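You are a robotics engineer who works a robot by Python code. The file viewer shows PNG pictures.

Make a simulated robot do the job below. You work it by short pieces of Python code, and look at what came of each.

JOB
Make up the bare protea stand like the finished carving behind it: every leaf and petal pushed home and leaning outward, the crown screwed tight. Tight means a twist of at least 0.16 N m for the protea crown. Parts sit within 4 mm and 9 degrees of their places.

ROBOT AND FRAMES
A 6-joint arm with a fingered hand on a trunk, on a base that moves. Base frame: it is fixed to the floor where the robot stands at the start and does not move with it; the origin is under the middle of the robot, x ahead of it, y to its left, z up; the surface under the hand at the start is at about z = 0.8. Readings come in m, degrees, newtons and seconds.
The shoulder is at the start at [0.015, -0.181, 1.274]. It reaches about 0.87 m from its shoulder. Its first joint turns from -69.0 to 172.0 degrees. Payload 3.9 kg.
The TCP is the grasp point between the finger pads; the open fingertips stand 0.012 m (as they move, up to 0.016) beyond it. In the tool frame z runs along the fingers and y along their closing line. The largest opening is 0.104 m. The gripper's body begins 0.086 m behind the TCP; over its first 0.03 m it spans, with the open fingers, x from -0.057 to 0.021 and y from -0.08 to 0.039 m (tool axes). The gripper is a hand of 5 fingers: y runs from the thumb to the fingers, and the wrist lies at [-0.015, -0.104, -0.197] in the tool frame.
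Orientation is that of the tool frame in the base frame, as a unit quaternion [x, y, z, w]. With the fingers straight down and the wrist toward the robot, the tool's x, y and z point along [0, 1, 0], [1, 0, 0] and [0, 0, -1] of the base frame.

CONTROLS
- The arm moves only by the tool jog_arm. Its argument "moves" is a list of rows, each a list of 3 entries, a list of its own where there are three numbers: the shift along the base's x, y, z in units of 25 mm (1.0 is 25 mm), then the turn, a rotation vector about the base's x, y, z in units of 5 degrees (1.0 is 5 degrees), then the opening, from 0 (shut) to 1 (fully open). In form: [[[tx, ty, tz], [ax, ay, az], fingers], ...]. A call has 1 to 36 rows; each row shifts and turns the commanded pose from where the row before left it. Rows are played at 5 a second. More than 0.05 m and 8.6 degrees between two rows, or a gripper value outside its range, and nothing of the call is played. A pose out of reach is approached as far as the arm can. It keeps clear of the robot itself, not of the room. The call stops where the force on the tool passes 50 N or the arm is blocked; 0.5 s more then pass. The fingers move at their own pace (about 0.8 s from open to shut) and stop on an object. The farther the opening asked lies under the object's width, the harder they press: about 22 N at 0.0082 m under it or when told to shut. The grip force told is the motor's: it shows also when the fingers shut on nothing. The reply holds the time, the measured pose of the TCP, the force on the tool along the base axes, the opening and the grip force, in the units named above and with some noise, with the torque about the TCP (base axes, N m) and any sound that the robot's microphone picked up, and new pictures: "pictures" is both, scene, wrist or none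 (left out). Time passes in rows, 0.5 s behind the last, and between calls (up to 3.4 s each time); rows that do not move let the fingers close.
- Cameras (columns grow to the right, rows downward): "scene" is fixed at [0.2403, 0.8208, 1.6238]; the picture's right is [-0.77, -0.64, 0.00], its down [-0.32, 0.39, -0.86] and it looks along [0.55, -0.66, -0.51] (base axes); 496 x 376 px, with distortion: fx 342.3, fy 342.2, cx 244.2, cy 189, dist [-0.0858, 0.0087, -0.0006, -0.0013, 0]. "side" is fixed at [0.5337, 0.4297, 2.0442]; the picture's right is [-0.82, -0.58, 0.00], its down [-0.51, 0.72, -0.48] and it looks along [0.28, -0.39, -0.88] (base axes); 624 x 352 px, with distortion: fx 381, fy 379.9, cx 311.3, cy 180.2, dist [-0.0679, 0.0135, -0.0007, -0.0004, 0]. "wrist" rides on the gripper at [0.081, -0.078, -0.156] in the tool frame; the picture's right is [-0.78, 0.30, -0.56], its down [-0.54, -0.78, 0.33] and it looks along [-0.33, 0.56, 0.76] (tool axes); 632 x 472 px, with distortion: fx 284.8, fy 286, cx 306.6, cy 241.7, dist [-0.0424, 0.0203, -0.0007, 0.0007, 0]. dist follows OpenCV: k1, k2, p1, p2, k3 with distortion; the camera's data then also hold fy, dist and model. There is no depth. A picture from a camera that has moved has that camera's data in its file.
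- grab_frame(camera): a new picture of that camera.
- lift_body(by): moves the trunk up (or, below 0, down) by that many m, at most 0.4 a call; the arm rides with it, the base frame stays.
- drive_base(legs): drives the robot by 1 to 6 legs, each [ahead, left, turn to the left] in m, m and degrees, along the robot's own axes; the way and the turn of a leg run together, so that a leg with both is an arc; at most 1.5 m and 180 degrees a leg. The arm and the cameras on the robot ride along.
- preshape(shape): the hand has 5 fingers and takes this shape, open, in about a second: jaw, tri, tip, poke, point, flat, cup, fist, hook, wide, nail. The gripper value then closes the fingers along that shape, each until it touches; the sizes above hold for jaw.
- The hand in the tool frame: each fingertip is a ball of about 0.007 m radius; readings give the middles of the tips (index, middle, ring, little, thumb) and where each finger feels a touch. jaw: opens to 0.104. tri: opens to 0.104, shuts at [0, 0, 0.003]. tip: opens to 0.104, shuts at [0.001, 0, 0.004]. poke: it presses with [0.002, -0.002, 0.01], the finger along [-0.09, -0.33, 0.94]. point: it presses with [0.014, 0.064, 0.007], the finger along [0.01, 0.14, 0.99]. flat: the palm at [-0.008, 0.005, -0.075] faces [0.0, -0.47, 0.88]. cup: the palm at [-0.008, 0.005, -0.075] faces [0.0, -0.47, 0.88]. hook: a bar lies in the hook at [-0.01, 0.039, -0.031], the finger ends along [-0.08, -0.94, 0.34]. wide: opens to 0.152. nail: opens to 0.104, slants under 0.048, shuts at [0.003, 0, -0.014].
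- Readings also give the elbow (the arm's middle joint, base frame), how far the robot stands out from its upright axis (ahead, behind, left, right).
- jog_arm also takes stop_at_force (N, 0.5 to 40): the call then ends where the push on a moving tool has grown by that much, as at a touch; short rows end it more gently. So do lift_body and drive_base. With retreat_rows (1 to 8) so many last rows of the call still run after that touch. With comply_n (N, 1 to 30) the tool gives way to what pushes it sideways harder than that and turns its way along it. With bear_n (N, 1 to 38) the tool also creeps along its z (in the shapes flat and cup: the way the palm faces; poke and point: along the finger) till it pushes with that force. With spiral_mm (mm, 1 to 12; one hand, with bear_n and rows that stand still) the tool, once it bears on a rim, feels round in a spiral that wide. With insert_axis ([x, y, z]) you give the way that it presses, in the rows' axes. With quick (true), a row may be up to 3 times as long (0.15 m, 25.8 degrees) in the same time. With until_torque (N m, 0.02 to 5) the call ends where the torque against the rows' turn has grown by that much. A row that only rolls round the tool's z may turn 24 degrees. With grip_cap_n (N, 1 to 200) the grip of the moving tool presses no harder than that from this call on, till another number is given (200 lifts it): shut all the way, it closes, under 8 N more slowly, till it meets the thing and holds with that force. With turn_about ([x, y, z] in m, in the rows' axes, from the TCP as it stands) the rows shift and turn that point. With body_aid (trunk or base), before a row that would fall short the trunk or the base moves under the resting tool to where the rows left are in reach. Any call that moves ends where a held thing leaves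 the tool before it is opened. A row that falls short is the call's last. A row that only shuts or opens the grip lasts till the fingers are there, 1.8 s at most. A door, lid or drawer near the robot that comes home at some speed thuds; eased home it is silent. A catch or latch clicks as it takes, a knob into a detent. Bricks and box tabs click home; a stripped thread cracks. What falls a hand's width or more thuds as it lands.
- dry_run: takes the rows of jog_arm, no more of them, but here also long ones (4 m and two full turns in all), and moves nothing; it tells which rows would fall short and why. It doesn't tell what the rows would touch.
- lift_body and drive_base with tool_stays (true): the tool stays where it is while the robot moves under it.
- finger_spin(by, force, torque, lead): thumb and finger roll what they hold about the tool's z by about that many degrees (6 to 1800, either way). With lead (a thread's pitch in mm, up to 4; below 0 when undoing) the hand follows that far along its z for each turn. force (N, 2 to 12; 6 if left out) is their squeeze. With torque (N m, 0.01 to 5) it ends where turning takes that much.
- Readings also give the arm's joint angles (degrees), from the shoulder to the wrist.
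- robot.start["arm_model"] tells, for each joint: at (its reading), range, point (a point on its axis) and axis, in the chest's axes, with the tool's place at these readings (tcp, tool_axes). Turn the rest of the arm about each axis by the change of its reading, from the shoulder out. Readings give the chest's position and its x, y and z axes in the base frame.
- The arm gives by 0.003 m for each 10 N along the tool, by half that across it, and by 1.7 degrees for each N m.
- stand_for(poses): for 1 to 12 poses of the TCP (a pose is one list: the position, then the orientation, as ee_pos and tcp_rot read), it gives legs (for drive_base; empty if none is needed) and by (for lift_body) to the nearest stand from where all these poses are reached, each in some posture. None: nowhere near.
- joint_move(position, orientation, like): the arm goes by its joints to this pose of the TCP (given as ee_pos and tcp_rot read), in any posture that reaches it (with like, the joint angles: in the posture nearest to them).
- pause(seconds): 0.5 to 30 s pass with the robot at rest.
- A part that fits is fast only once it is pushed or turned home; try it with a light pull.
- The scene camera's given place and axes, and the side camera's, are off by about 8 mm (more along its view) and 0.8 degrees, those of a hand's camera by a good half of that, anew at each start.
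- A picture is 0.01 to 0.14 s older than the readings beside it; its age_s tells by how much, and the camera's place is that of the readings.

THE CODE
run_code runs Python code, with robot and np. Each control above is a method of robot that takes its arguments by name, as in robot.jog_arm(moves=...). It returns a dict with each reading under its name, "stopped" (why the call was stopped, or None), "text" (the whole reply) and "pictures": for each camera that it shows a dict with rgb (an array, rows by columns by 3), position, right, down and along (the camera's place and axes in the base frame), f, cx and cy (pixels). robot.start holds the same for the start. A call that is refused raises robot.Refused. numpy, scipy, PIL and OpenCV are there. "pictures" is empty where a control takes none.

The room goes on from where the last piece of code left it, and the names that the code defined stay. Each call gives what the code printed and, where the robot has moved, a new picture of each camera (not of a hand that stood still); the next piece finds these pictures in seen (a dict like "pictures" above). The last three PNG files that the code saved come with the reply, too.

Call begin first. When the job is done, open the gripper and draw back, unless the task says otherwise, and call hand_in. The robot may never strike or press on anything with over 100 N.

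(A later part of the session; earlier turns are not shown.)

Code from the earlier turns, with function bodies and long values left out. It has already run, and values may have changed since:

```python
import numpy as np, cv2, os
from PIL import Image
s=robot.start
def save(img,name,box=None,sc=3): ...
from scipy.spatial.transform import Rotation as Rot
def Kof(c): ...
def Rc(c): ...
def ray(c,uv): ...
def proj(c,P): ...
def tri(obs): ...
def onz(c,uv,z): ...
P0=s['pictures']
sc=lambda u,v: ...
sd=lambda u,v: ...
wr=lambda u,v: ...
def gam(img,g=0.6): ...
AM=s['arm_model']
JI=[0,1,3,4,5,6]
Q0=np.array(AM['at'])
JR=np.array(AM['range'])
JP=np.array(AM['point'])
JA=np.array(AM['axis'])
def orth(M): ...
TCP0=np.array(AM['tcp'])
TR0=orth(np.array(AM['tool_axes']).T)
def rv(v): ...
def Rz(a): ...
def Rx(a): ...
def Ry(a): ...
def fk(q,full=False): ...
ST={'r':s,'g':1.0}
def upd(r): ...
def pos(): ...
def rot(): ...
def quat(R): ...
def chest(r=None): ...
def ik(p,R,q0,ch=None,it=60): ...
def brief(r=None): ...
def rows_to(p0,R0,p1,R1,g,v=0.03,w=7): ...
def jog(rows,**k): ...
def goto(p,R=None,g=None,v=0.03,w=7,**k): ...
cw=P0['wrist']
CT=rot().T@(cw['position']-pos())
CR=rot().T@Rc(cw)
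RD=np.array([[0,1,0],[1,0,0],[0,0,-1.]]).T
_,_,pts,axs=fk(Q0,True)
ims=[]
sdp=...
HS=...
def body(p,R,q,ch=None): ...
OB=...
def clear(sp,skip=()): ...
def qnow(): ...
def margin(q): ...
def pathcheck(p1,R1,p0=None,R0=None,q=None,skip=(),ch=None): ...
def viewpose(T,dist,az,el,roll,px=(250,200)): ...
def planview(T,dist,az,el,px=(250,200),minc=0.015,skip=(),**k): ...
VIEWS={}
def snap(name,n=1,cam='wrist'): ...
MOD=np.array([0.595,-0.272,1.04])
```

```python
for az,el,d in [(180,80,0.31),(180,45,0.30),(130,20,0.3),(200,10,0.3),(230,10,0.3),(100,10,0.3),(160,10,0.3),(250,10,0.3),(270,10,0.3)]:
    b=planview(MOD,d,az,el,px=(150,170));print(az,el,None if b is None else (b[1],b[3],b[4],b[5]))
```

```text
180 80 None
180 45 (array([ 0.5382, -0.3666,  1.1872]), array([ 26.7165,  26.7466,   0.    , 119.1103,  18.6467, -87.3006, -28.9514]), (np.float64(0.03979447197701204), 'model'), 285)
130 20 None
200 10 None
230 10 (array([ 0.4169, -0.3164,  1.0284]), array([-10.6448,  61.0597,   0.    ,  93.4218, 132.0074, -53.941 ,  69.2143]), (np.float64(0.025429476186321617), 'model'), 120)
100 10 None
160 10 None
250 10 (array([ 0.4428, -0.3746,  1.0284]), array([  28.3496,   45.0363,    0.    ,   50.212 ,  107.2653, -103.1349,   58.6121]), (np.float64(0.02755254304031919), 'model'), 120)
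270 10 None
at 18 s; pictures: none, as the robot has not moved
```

```python
def crop(c,T,half=110,sc=5,g=0.7,up=True,pts=None):
    # virtual upright camera looking at T
    C=np.array(c['position']);d=np.array(T)-C;D=np.linalg.norm(d);d/=D
    r=np.cross(d,[0,0,1.]);r/=np.linalg.norm(r);dn=np.cross(d,r)
    hw,hh=(half,half) if np.isscalar(half) else half
    W,H=int(2*hw*sc),int(2*hh*sc);f=c['f']*sc
    u,v=np.meshgrid(np.arange(W)-W/2,np.arange(H)-H/2)
    P=C+(d[None]+u.reshape(-1,1)/f*r+v.reshape(-1,1)/f*dn)
    m=proj(c,P).reshape(H,W,2).astype(np.float32)
    im=cv2.remap(c['rgb'],m[...,0],m[...,1],cv2.INTER_CUBIC)
    vc=dict(position=C,right=r,down=dn,along=d,f=f,fy=f,cx=W/2,cy=H/2,dist=np.zeros(5),rgb=gam(im,g),src=c)
    return vc
def out(vc,name): Image.fromarray(vc['rgb'] if isinstance(vc,dict) else vc).save(name)
def view(name,T,d,az,el,px=(200,190),n=3,**k):
    b=planview(T,d,az,el,px=px,**k)
    if b is None: print('no view',name);return None
    goto(b[1],b[2]);upd(robot.pause(seconds=0.5));brief();return snap(name,n)
c=view('m1',MOD,0.3,180,45,(150,170));V1=crop(c,MOD-[0,0,0.03],150,4);out(V1,'a.png')
c=view('m2',MOD,0.3,230,10,(150,170))
if c: V2=crop(c,MOD-[0,0,0.03],150,4);out(V2,'b.png')
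```

```text
t 19.9 p [ 0.5373 -0.3669  1.1881] F [-0.1, -0.1, -1.0] T [-0.02, 0.0, 0.0] gap 0.0213 gf 0.0 q [27.0, 26.3, 0.0, 119.5, 17.9, -88.0, -29.4]  
t 24.5 p [ 0.5341 -0.3792  1.1758] F [-1.0, 0.1, 0.5] T [0.02, -0.01, 0.03] gap 0.0213 gf 0.1 q [-58.0, 118.5, 0.0, 88.6, 59.4, 74.5, -57.9]
at 25 s; pictures: scene, wrist, side, a.png, b.png
```

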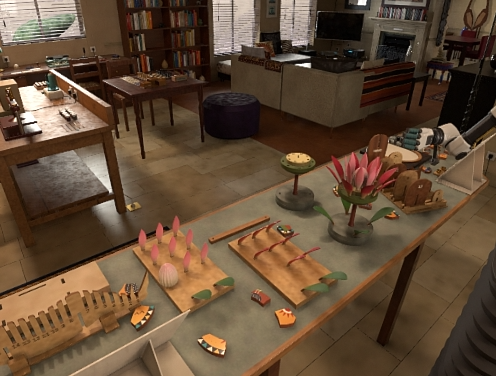

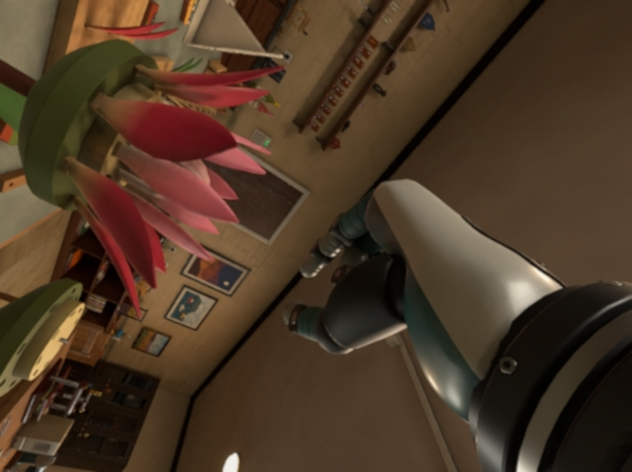

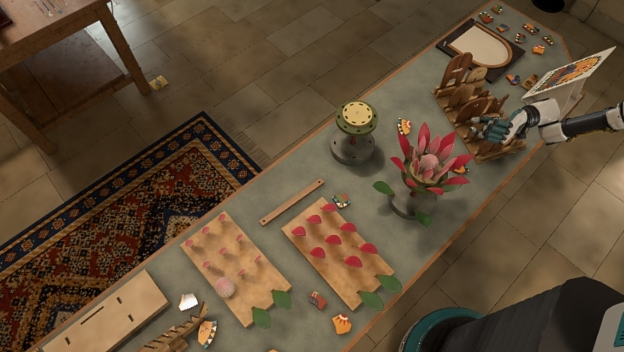

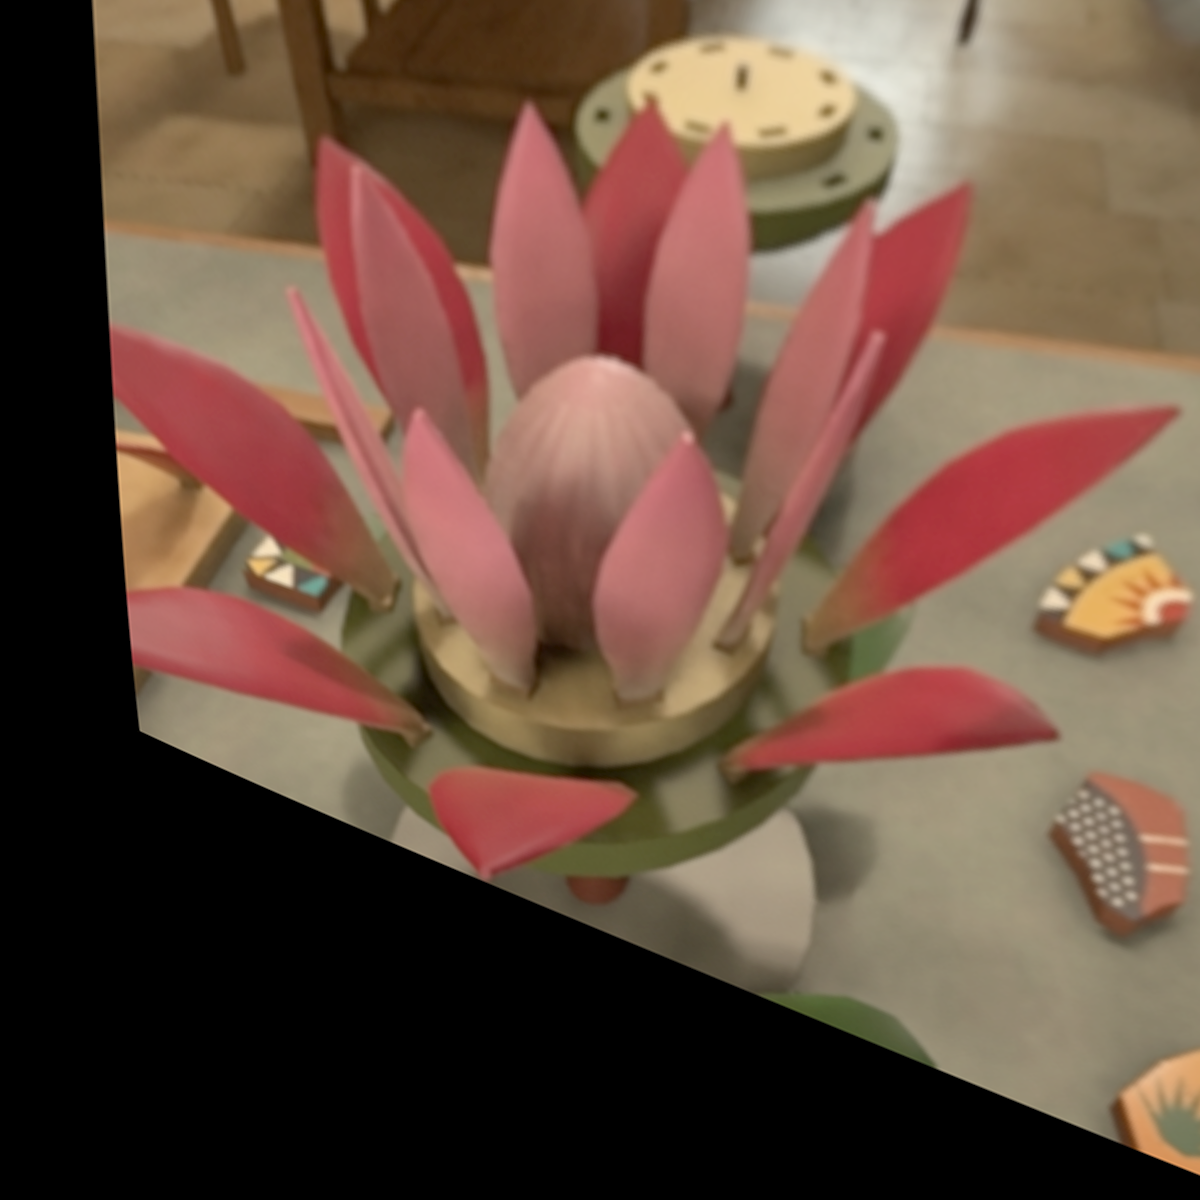

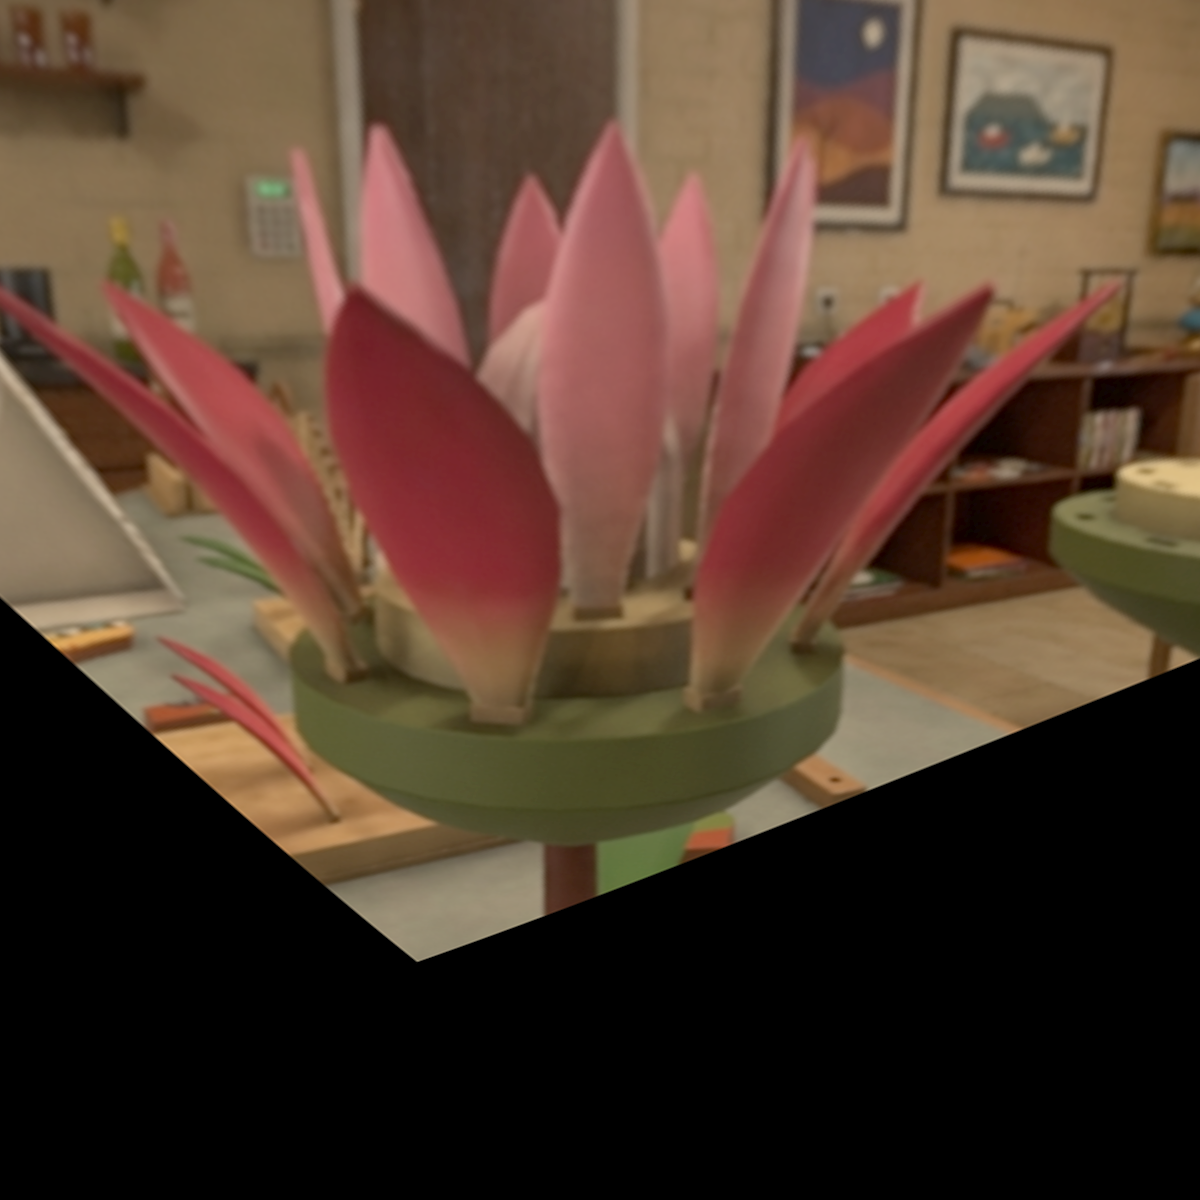

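```python
r1=VIEWS['m1']['r'];p1=np.array(r1['ee_pos']);R1=Rot.from_quat(r1['tcp_rot']).as_matrix()
print(pathcheck(p1,R1))
goto(p1,R1);brief()
Rh=RD@Rx(-25) 
print(Rh)
for R in [RD@Rx(-25),RD@Rx(25)]: print(R[:,2],pathcheck(np.array([0.40,-0.33,1.28]),R))
for uv in [(575,20),(600,38),(620,55),(560,8)]: print(onz(P0['side'],uv,0.0))
```

```text
(False, (np.float64(0.03133800546615763), 'model'), array([-30.577 , 146.036 ,   0.    , 118.6894, 164.    ,  31.479 , -77.6301]))
t 27.9 p [ 0.5375 -0.3691  1.1826] F [0.9, 0.4, -0.9] T [0.02, -0.04, 0.01] gap 0.0213 gf 0.0 q [-30.0, 139.4, 0.0, 120.6, 163.9, 33.8, -80.1]  
[[ 0.      0.9063  0.4226]
 [ 1.      0.      0.    ]
 [ 0.      0.4226 -0.9063]]
[ 0.4226  0.     -0.9063] (False, (9, ''), array([-20.9495, 133.7049,   0.    , 124.0181, 164.    ,  29.5417, -86.6259]))
[-0.4226  0.     -0.9063] (False, (9, ''), array([-25.2403, 144.9285,   0.    , 120.1001, 164.    ,  25.3966, -83.8419]))
[ 0.2563 -3.0175  0.    ]
[ 0.0208 -2.9219  0.    ]
[-0.1652 -2.8193  0.    ]
[ 0.4092 -3.0954  0.    ]
at 28 s; pictures: scene, wrist, side
```

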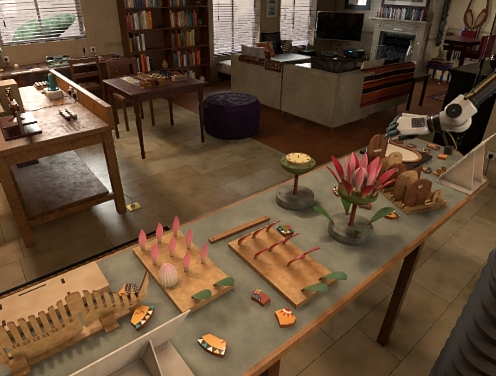

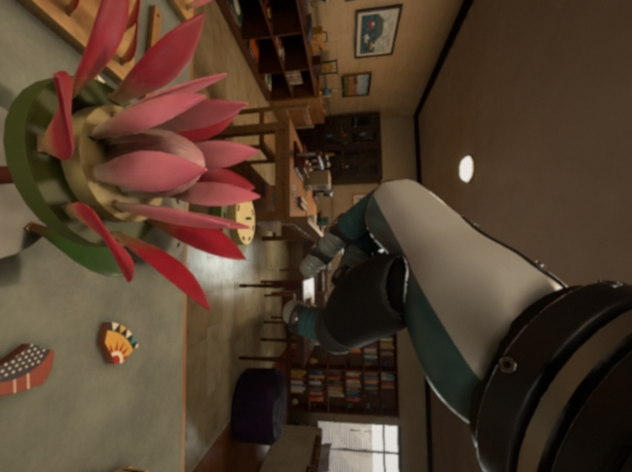

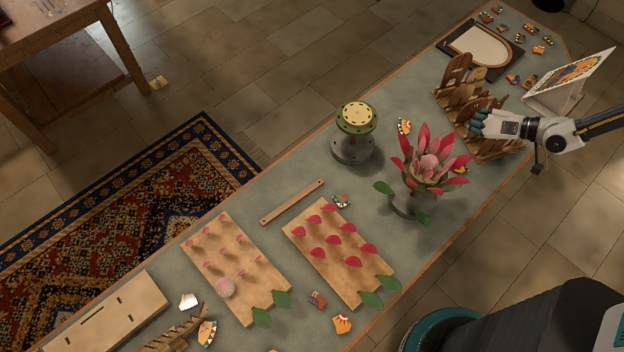

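```python
def sgoto(p,R=None,minc=0.005,skip=(),**k):
    R=rot() if R is None else R
    ok,cl,q=pathcheck(np.array(p,float),R,skip=skip)
    if not ok or cl[0]<minc: raise RuntimeError(f'path bad {ok} {cl} {q}')
    return goto(p,R,**k)
for d in [(0,0,0.15),(0.0,-0.05,0.2),(0.03,0,0.2),(0,-0.1,0.2)]:
    print(d,pathcheck(pos()+d,rot()))
sgoto(pos()+[0,-0.05,0.2]);brief()
print(ik(np.array([0.45,-0.40,1.35]),RD@Rx(-25),Q0))
```

```text
(0, 0, 0.15) (False, (9, ''), array([-21.5857, 138.8406,   0.    , 119.4035, 164.    ,  25.2242, -86.8719]))
(0.0, -0.05, 0.2) (False, (9, ''), array([-22.2427, 135.8509,   0.    , 118.3404, 164.    ,  24.5009, -89.1593]))
(0.03, 0, 0.2) (False, (9, ''), array([-24.5693, 140.1305,   0.    , 118.8206, 164.    ,  27.2803, -82.3605]))
(0, -0.1, 0.2) (False, (9, ''), array([-21.2319, 133.1988,   0.    , 116.8776, 164.    ,  22.0953, -93.0866]))
Traceback (most recent call last):
  File "code10", line 9, in <module>
    sgoto(pos()+[0,-0.05,0.2]);brief()
    ~~~~~^^^^^^^^^^^^^^^^^^^^^
  File "code10", line 5, in sgoto
    if not ok or cl[0]<minc: raise RuntimeError(f'path bad {ok} {cl} {q}')
                             ^^^^^^^^^^^^^^^^^^^^^^^^^^^^^^^^^^^^^^^^^^^^^
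RuntimeError: path bad False (9, '') [-22.2427 135.8509   0.     118.3404 164.      24.5009 -89.1593]
at 28 s; pictures: none, as the robot has not moved
```

```python
upd(robot.drive_base(legs=[[-0.3,0,0]]));brief();print(ST['r']['robot x, y, heading'])
Rh=RD@Rx(-25)
p=pos()+[-0.05,0.02,0.12]
q,ok=ik(p,Rh,Q0);print(q,ok)
# check joint-space line
q0=qnow()
for t in np.linspace(0,1,11):
    qq=q0+(q-q0)*t;tt,RR=fk(qq);cp,cR=chest();pp=cR@tt+cp;print(pp,clear(body(pp,cR@RR,qq)))
```

```text
t 29.8 p [ 0.2304 -0.3703  1.1846] F [-1.1, 0.1, 0.1] T [0.0, -0.05, 0.02] gap 0.0213 gf 0.1 q [-30.7, 140.1, 0.0, 120.2, 163.3, 34.0, -79.0]  
[-0.3021, 0.0003, -0.0]
[ 28.7573  56.0842   0.     130.2616  44.643  -83.5119  32.6026] True
[ 0.229  -0.3676  1.1886] (np.float64(0.22567907927912909), 'model')
[ 0.218  -0.3422  1.1968] (np.float64(0.2341815090045588), 'model')
[ 0.2015 -0.3209  1.2055] (np.float64(0.25035293360946764), 'model')
[ 0.1836 -0.3064  1.2127] (np.float64(0.26881868059856623), 'model')
[ 0.1685 -0.2995  1.2179] (np.float64(0.2844441121061053), 'model')
[ 0.1594 -0.2997  1.2223] (np.float64(0.29408282746446573), 'model')
[ 0.1576 -0.3055  1.2285] (np.float64(0.29732519678360636), 'model')
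[ 0.162  -0.3152  1.239 ] (np.float64(0.296512762514043), 'model')
[ 0.1697 -0.3269  1.2556] (np.float64(0.2960435971886619), 'model')
[ 0.177  -0.3391  1.278 ] (np.float64(0.30076393550745495), 'model')
[ 0.1804 -0.3503  1.3046] (np.float64(0.31369947505264), 'model')
at 30 s; pictures: scene, wrist, side
```

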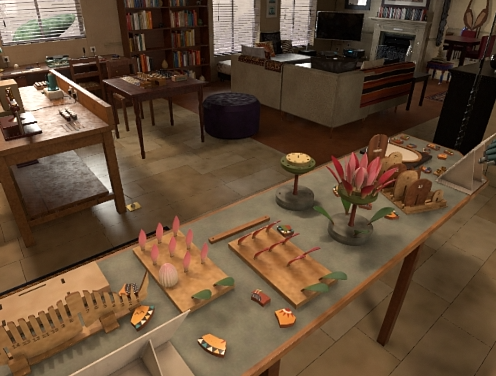

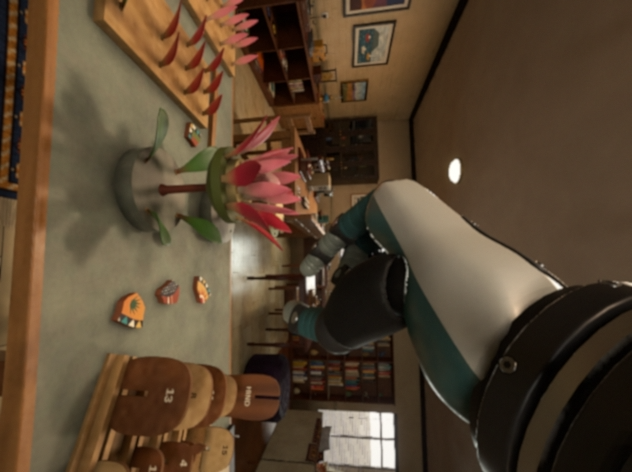

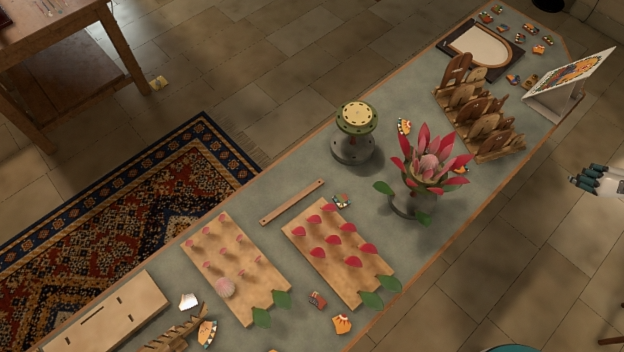

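```python
snap('m3',2)
upd(robot.joint_move(position=p.tolist(),orientation=quat(Rh),like=q.tolist()));brief();print(ST['r']['text'])
upd(robot.drive_base(legs=[[0,0,-60]]));brief();print(ST['r']['robot x, y, heading'])
c=snap('nav1');out(crop(c,[0,-2.0,0.3],(330,250),2,0.55),'a.png')
```

```text
t 34.4 p [ 0.1801 -0.3498  1.3048] F [-0.6, 0.6, 0.5] T [0.03, -0.02, 0.01] gap 0.0213 gf 0.0 q [6.9, 94.1, 0.0, 132.5, 47.7, -50.6, 60.0]  
time_s: 34.4
ee_pos: [0.1801, -0.3498, 1.3048]
tcp_rot: [0.689, 0.692, 0.152, 0.152]
ft_force: [-0.6, 0.6, 0.5]
torque: [0.03, -0.02, 0.01]
finger_gap: 0.0213
grasp_force: 0.0
shape: tip
fingertips: [[0.0007, 0.0173, 0.0037], [-0.0083, -0.0037, -0.0474], [-0.0247, -0.0075, -0.0567], [-0.0361, -0.0081, -0.0617], [0.0004, -0.0184, 0.0026]]
joint angles: [6.9, 94.1, 0.0, 132.5, 47.7, -50.6, 60.0]
elbow: [-0.2649, -0.5123, 1.377]
trunk travel left (down, up): [-0.452, 0.005]
robot x, y, heading: [-0.3018, 0.0003, -0.0]
stands out: [0.512, 0.286, 0.284, 0.587]
chest position: [-0.333, -0.0049, 1.3493]
chest axes: [[1.0, -0.0025, -0.0003], [0.0025, 1.0, 0.0036], [0.0003, -0.0036, 1.0]]
t 37.4 p [-0.3575 -0.593   1.304 ] F [-0.2, -0.2, 0.5] T [0.0, 0.01, 0.02] gap 0.0213 gf 0.0 q [7.2, 93.7, 0.0, 132.5, 47.8, -51.0, 59.6]  
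[-0.2984, -0.0026, -59.5]
at 37 s; pictures: scene, wrist, side, a.png
```

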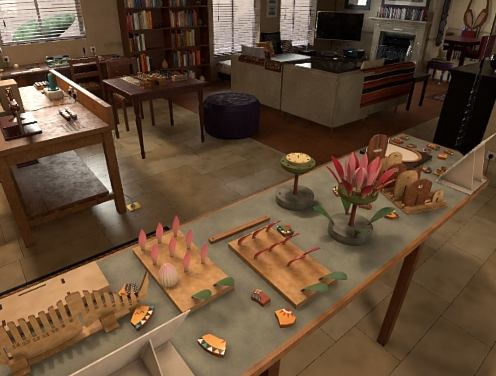

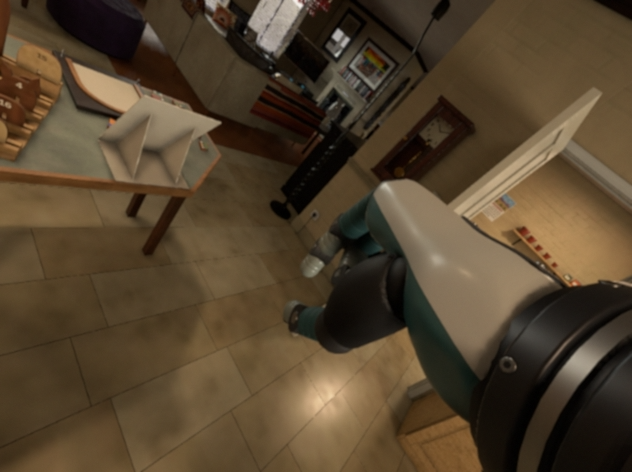

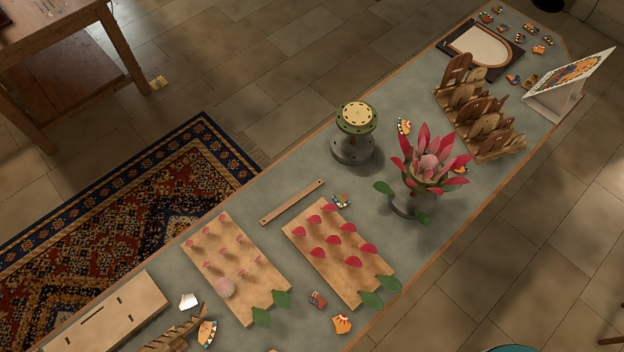

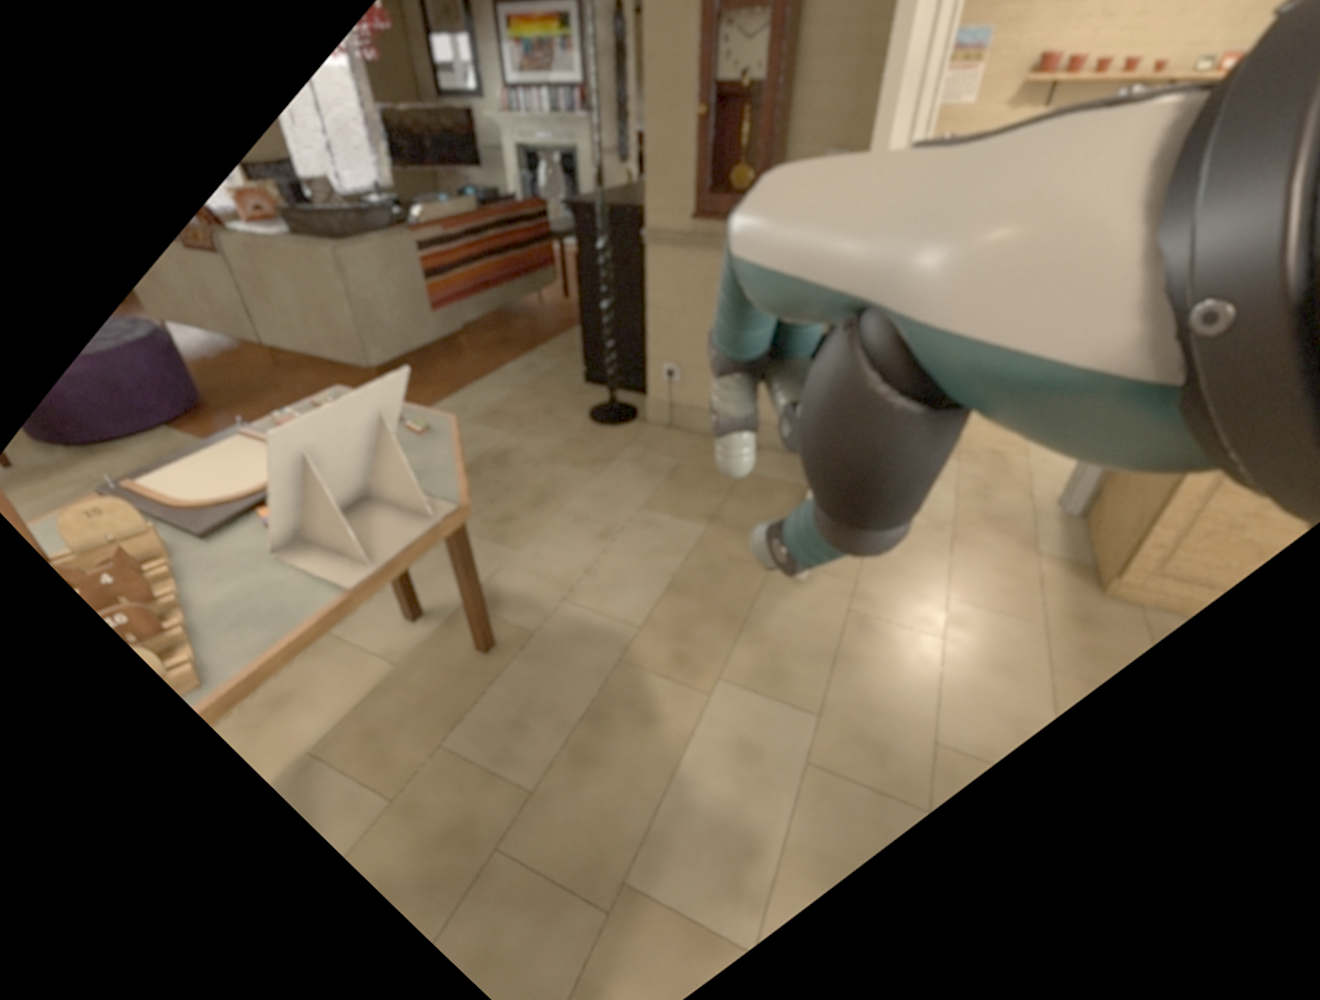

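```python
vc=crop(c,[0,-2.0,0.3],(330,250),2,0.55)
for n,uv in dict(lamp=(613,415),wall=(655,422),wall2=(790,455),cab=(1108,592),cab2=(1070,515),cab3=(1200,615),leg1=(485,650),leg2=(413,620),sofa=(370,385),pouf=(190,410)).items(): print(n,onz(vc,uv,0))
for n,uv in dict(c1=(468,505),c2=(455,415),c3=(338,385),e=(200,715)).items(): print(n,onz(vc,uv,0.8))
```

```text
lamp [ 0.5362 -3.1715  0.    ]
wall [ 0.2893 -3.1408  0.    ]
wall2 [-0.4394 -2.9436  0.    ]
cab [-1.5731 -2.2195  0.    ]
cab2 [-1.6048 -2.6988  0.    ]
cab3 [-1.8306 -2.1652  0.    ]
leg1 [ 0.4493 -1.4884  0.    ]
leg2 [ 0.7436 -1.5518  0.    ]
sofa [ 2.1117 -3.2338  0.    ]
pouf [ 2.8809 -2.6988  0.    ]
c1 [ 0.1842 -1.2005  0.8   ]
c2 [ 0.4002 -1.5365  0.8   ]
c3 [ 0.7959 -1.6295  0.8   ]
e [ 0.2839 -0.7208  0.8   ]
at 37 s; pictures: none, as the robot has not moved
```

```python
def base(): return np.array(ST['r']['robot x, y, heading'],float)
def wrap(a): return (a+180)%360-180
def drive_xy(x,y,**k):
    b=base();d=Rz(-b[2])[:2,:2]@(np.array([x,y])-b[:2]);n=int(np.ceil(np.linalg.norm(d)/1.4))
    r=upd(robot.drive_base(legs=[[d[0]/n,d[1]/n,0]]*n,**k))
    if r['stopped']: print('STOPPED',r['stopped']);raise RuntimeError('drive stopped')
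def drive_h(h,**k):
    r=upd(robot.drive_base(legs=[[0,0,wrap(h-base()[2])]],**k))
    if r['stopped']: print('STOPPED',r['stopped']);raise RuntimeError('drive stopped')
drive_xy(-0.36,-1.35);print(base())
drive_h(-30);drive_xy(-0.05,-1.95);print(base())
drive_h(0);print(base());brief()
c=snap('nav2');vc=crop(c,[1.8,-2.0,0.3],(330,250),2,0.55);out(vc,'a.png')
```

```text
STOPPED stopped in leg 1: the robot was blocked (the scanner: something stands in the base's way); the commanded pose is now the measured one
Traceback (most recent call last):
  File "code14", line 11, in <module>
    drive_xy(-0.36,-1.35);print(base())
    ~~~~~~~~^^^^^^^^^^^^^
  File "code14", line 7, in drive_xy
    if r['stopped']: print('STOPPED',r['stopped']);raise RuntimeError('drive stopped')
                                                   ^^^^^^^^^^^^^^^^^^^^^^^^^^^^^^^^^^^
RuntimeError: drive stopped
at 45 s; pictures: scene, wrist, side
```

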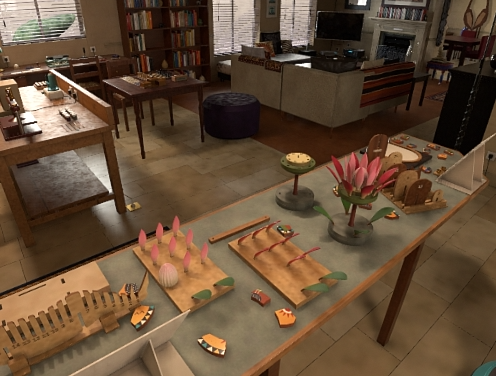

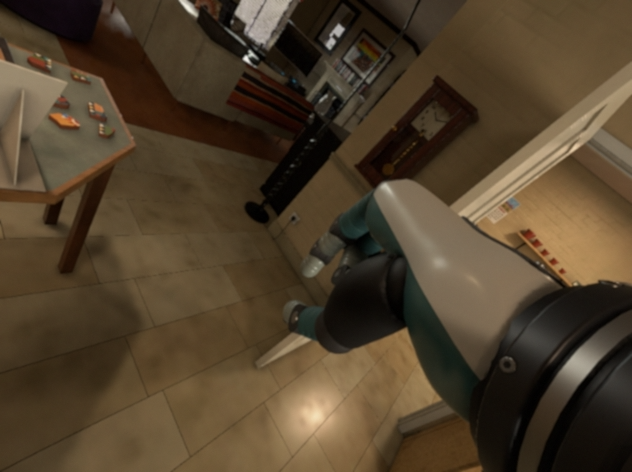

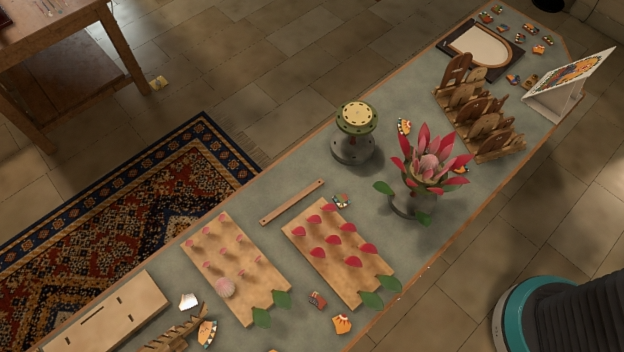

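```python
print(ST['r']['text'])
c=snap('nav2')
print('door',onz(c,(258,366),0),onz(c,(305,340),0))
print('side leg',onz(P0['side'],(603,343),0),onz(P0['side'],(620,333),0))
b=base()
# look down at the floor ahead-right of the base
for T in [(-0.5,-0.9,0.2),(-0.7,-0.7,0.2)]:
  for az in range(0,360,60):
    bb=planview(np.array(T),1.25,az,78,px=(200,200))
    print(T,az,None if bb is None else (bb[1],bb[3]))
```

```text
time_s: 44.6
ee_pos: [-0.3773, -1.0036, 1.304]
tcp_rot: [0.942, 0.259, 0.057, 0.208]
ft_force: [0.2, 0.4, -0.3]
torque: [0.0, -0.01, 0.02]
finger_gap: 0.0213
grasp_force: 0.0
shape: tip
fingertips: [[0.0007, 0.0173, 0.0037], [-0.0083, -0.0037, -0.0474], [-0.0247, -0.0075, -0.0567], [-0.0361, -0.0081, -0.0617], [0.0004, -0.0184, 0.0026]]
joint angles: [7.2, 93.8, 0.0, 132.5, 47.8, -51.0, 59.6]
elbow: [-0.7413, -0.7017, 1.3788]
trunk travel left (down, up): [-0.453, 0.004]
robot x, y, heading: [-0.318, -0.4092, -59.7]
stands out: [0.512, 0.319, 0.294, 0.587]
chest position: [-0.3403, -0.3866, 1.349]
chest axes: [[0.5052, -0.863, -0.0003], [0.863, 0.5052, 0.0038], [-0.0031, -0.0021, 1.0]]
stops so far: 1
stopped in leg 1: the robot was blocked (the scanner: something stands in the base's way); the commanded pose is now the measured one
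door [-0.5183 -2.0434  0.    ] [-0.6326 -2.5219  0.    ]
side leg [-0.6053 -0.5674  0.    ] [-0.6695 -0.6688  0.    ]
(-0.5, -0.9, 0.2) 0 None
(-0.5, -0.9, 0.2) 60 None
(-0.5, -0.9, 0.2) 120 None
(-0.5, -0.9, 0.2) 180 None
(-0.5, -0.9, 0.2) 240 (array([-0.6378, -1.0111,  1.2669]), array([-24.3464, 125.876 ,   0.    ,  66.0123, 133.4152, -90.1276,  73.9339]))
(-0.5, -0.9, 0.2) 300 None
(-0.7, -0.7, 0.2) 0 None
(-0.7, -0.7, 0.2) 60 None
(-0.7, -0.7, 0.2) 120 None
(-0.7, -0.7, 0.2) 180 None
(-0.7, -0.7, 0.2) 240 None
(-0.7, -0.7, 0.2) 300 None
at 45 s; pictures: none, as the robot has not moved
```

```python
drive_xy(-0.1,0.05);drive_h(-105);print(base());brief()
c=snap('nav3');vc=crop(c,[-0.6,-1.1,0.1],(330,300),2,0.55);out(vc,'a.png')
```

```text
[  -0.099     0.0515 -105.9   ]
t 51.1 p [-0.5665 -0.3236  1.3041] F [-1.3, 0.2, 0.7] T [-0.01, -0.02, -0.02] gap 0.0213 gf 0.0 q [7.2, 93.6, 0.0, 132.7, 47.7, -51.1, 59.7]
at 51 s; pictures: scene, wrist, side, a.png
```

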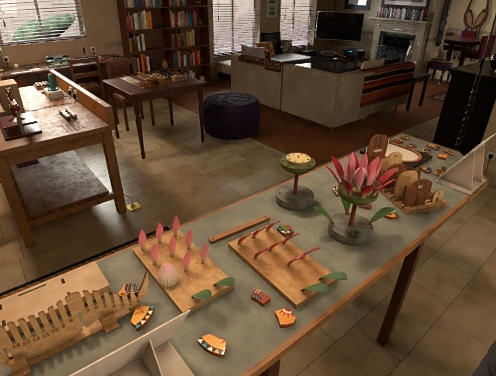

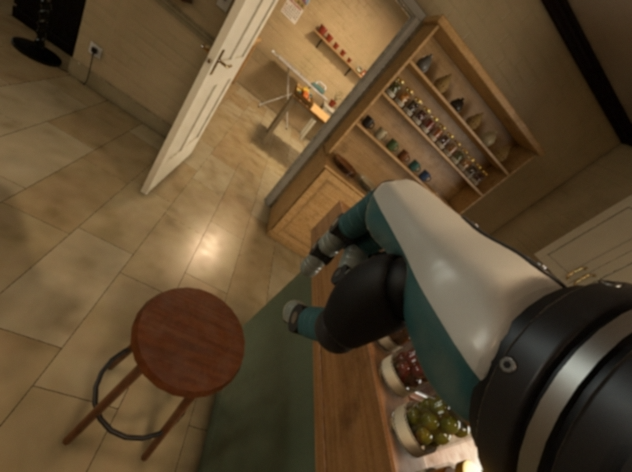

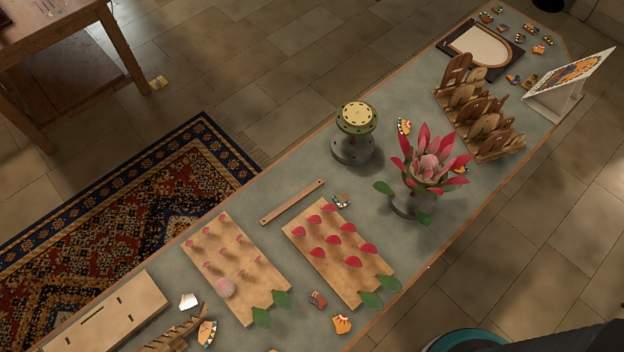

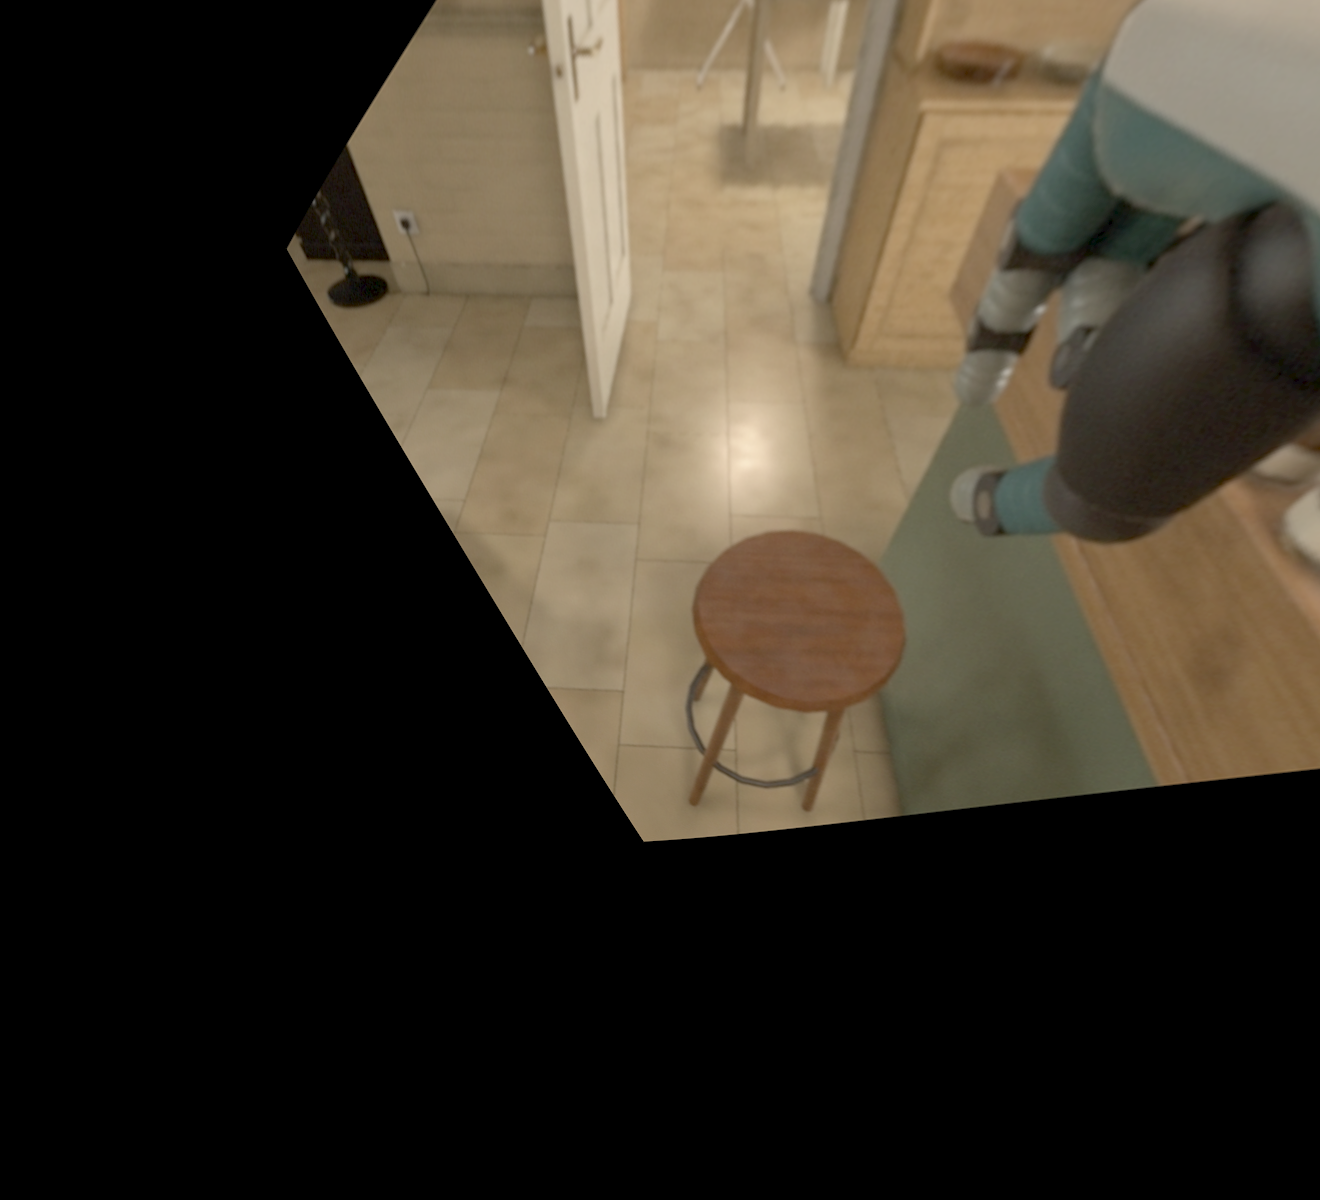

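```python
for n,uv in dict(l1=(694,803),l2=(807,808),l3=(697,698),door=(600,416),hinge=(630,300),lamp=(357,292),wall=(430,293),counter=(900,810),counter2=(880,690)).items(): print(n,onz(vc,uv,0))
print(onz(P0['side'],(603,343),0))
from numpy import array
for nm,uv in [('nav1',(218,153)),]: pass
print('table corner',tri([(VIEWS['nav1'],(221,155)),(VIEWS['nav2'],(136,146))]))
print('card tip',tri([(VIEWS['nav1'],(220,123)),(VIEWS['nav2'],(66,84)),(P0['side'],(616,47))]))
print('corner b',tri([(VIEWS['nav1'],(188,195)),(VIEWS['nav2'],(55,199))]))
print('leg',tri([(VIEWS['nav1'],(147,253)),(VIEWS['nav2'],(65,271))]))
```

```text
l1 [-0.5948 -0.5682  0.    ]
l2 [-0.8603 -0.5122 -0.    ]
l3 [-0.6569 -0.8365  0.    ]
door [-0.5241 -2.0539  0.    ]
hinge [-0.7524 -2.8756  0.    ]
lamp [ 0.5223 -3.1609 -0.    ]
wall [ 0.1783 -3.0944  0.    ]
counter [-1.0788 -0.4712  0.    ]
counter2 [-1.1508 -0.7782 -0.    ]
[-0.6053 -0.5674  0.    ]
table corner (array([ 0.3854, -1.5189,  0.8076]), [1.1, 1.5])
card tip (array([ 0.2202, -1.1808,  1.0645]), [2.0, 2.3, 2.6])
corner b (array([ 0.2065, -1.2153,  0.7605]), [0.0, 0.1])
leg (array([ 0.4307, -1.4826,  0.0196]), [0.5, 0.6])
at 51 s; pictures: none, as the robot has not moved
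```

```python
drive_h(25)
for xy in [(-0.125,-0.5),(-0.19,-0.9),(-0.21,-1.3),(-0.08,-1.68)]:
    drive_xy(*xy);print(base())
brief()
c=snap('nav4');vc=crop(c,[1.8,-2.0,0.3],(330,250),2,0.55);out(vc,'a.png')
```

```text
[-0.1278 -0.5049 28.    ]
[-0.1898 -0.9053 27.7   ]
[-0.2169 -1.3051 27.8   ]
[-0.0789 -1.6764 28.    ]
t 74.2 p [ 0.5079 -1.7615  1.3029] F [0.1, 0.0, -0.3] T [0.03, -0.02, 0.03] gap 0.0213 gf 0.1 q [7.0, 94.1, 0.0, 132.9, 47.5, -51.0, 60.2]
at 74 s; pictures: scene, wrist, side, a.png
```

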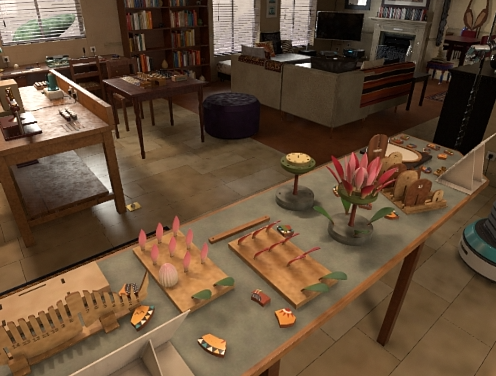

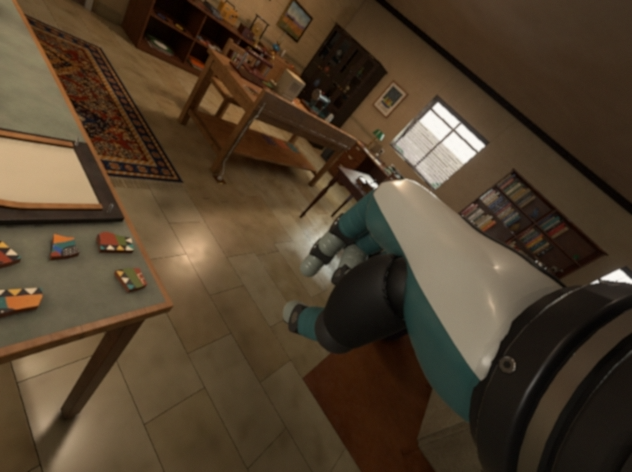

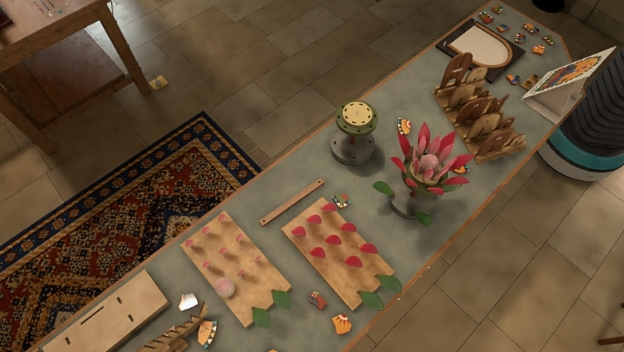

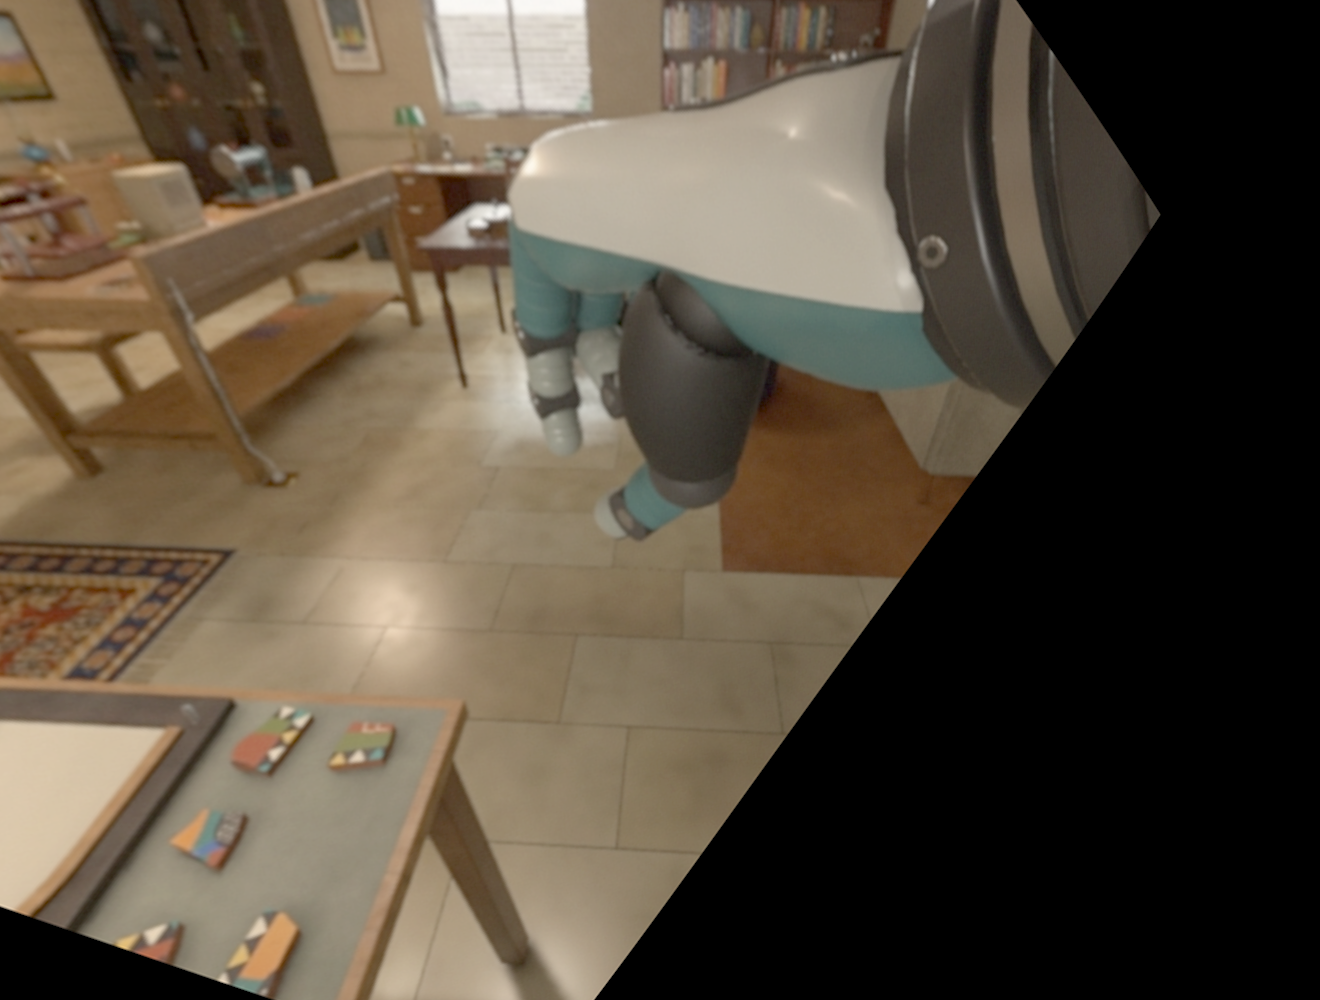

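```python
for xy in [(0.25,-2.02),(1.0,-2.12)]:
    drive_xy(*xy);print(base())
drive_h(80)
for xy in [(1.35,-1.75),(1.6,-0.6)]:
    drive_xy(*xy);print(base())
drive_h(168);brief();print(base())
```

```text
[ 0.2497 -2.0312 27.6   ]
[ 1.0035 -2.1108 27.1   ]
[ 1.3492 -1.7451 79.9   ]
[ 1.5937 -0.588  80.3   ]
t 102.8 p [ 1.1899 -0.1598  1.3065] F [0.6, -0.6, -0.1] T [-0.01, -0.02, 0.0] gap 0.0213 gf 0.1 q [6.4, 92.5, 0.0, 129.6, 48.9, -49.1, 56.9]  
[  1.5933  -0.5898 168.9   ]
at 103 s; pictures: scene, wrist, side
```

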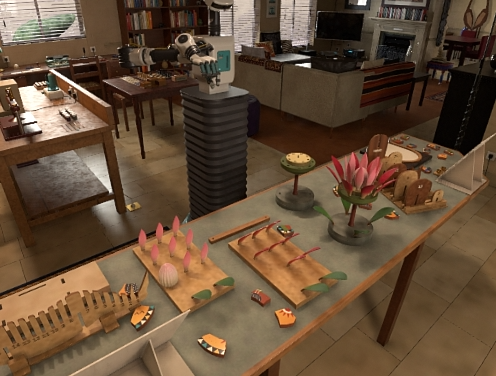

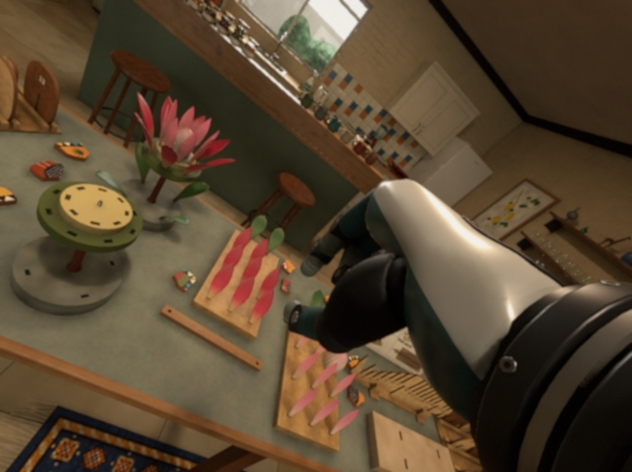

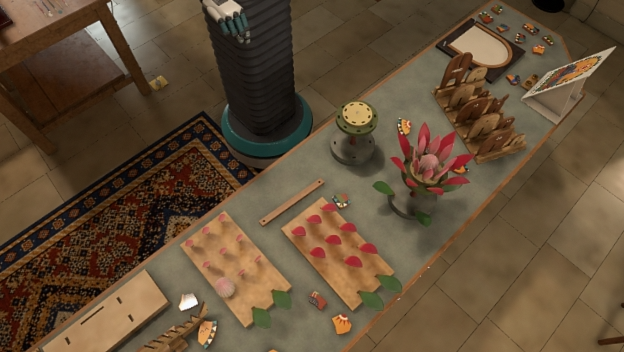

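```python
STD=np.array([0.891,-0.336,1.005])
print(proj(seen['wrist'],[0.891,-0.336,1.009]))
def smin(q):
    t,Rr,pts,axs=fk(q,True);J=np.vstack([np.cross(axs,t-pts).T,0.3*axs.T]);return np.linalg.svd(J,compute_uv=False)[-1]
def pathcheck(p1,R1,p0=None,R0=None,q=None,skip=(),ch=None,ms=0.012):
    p0=pos() if p0 is None else p0;R0=rot() if R0 is None else R0;q=qnow() if q is None else q
    a=Rot.from_matrix(R1@R0.T).as_rotvec();n=int(max(2,np.linalg.norm(p1-p0)/0.03,np.degrees(np.linalg.norm(a))/8))
    cl=(9,'');ms=min(ms,smin(q)*0.8)
    for t in np.arange(1,n+1)/n:
        p=p0+(p1-p0)*t;R=rv(a*t)@R0
        q2,ok=ik(p,R,q,ch,25)
        if not ok or np.abs(q2-q).max()>35 or smin(q2)<ms: return False,cl,q2
        q=q2;cl=min(cl,clear(body(p,R,q,ch),skip))
    return True,cl,q
print(smin(qnow()),smin(Q0))
drive_xy(1.48,-0.55);brief()
for az,el,d in [(-12,80,0.24),(-12,60,0.22),(-60,55,0.22),(40,55,0.22),(90,55,0.22),(-100,60,0.22),(0,30,0.22),(168,70,0.24)]:
    b=planview(STD,d,az,el,px=(200,190));print(az,el,None if b is None else (b[1],b[3],b[4],b[5],smin(b[3])))
```

```text
[[ 89.9272 213.1905]]
0.024390922100320095 0.045698982257472015
t 104.9 p [ 1.0732 -0.1168  1.3075] F [0.2, -0.6, -0.6] T [0.01, -0.01, -0.02] gap 0.0213 gf 0.0 q [5.9, 92.9, 0.0, 129.0, 49.0, -48.3, 56.8]  
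-12 80 None
-12 60 None
-60 55 None
40 55 None
90 55 None
-100 60 None
0 30 None
168 70 None
at 105 s; pictures: scene, wrist, side
```

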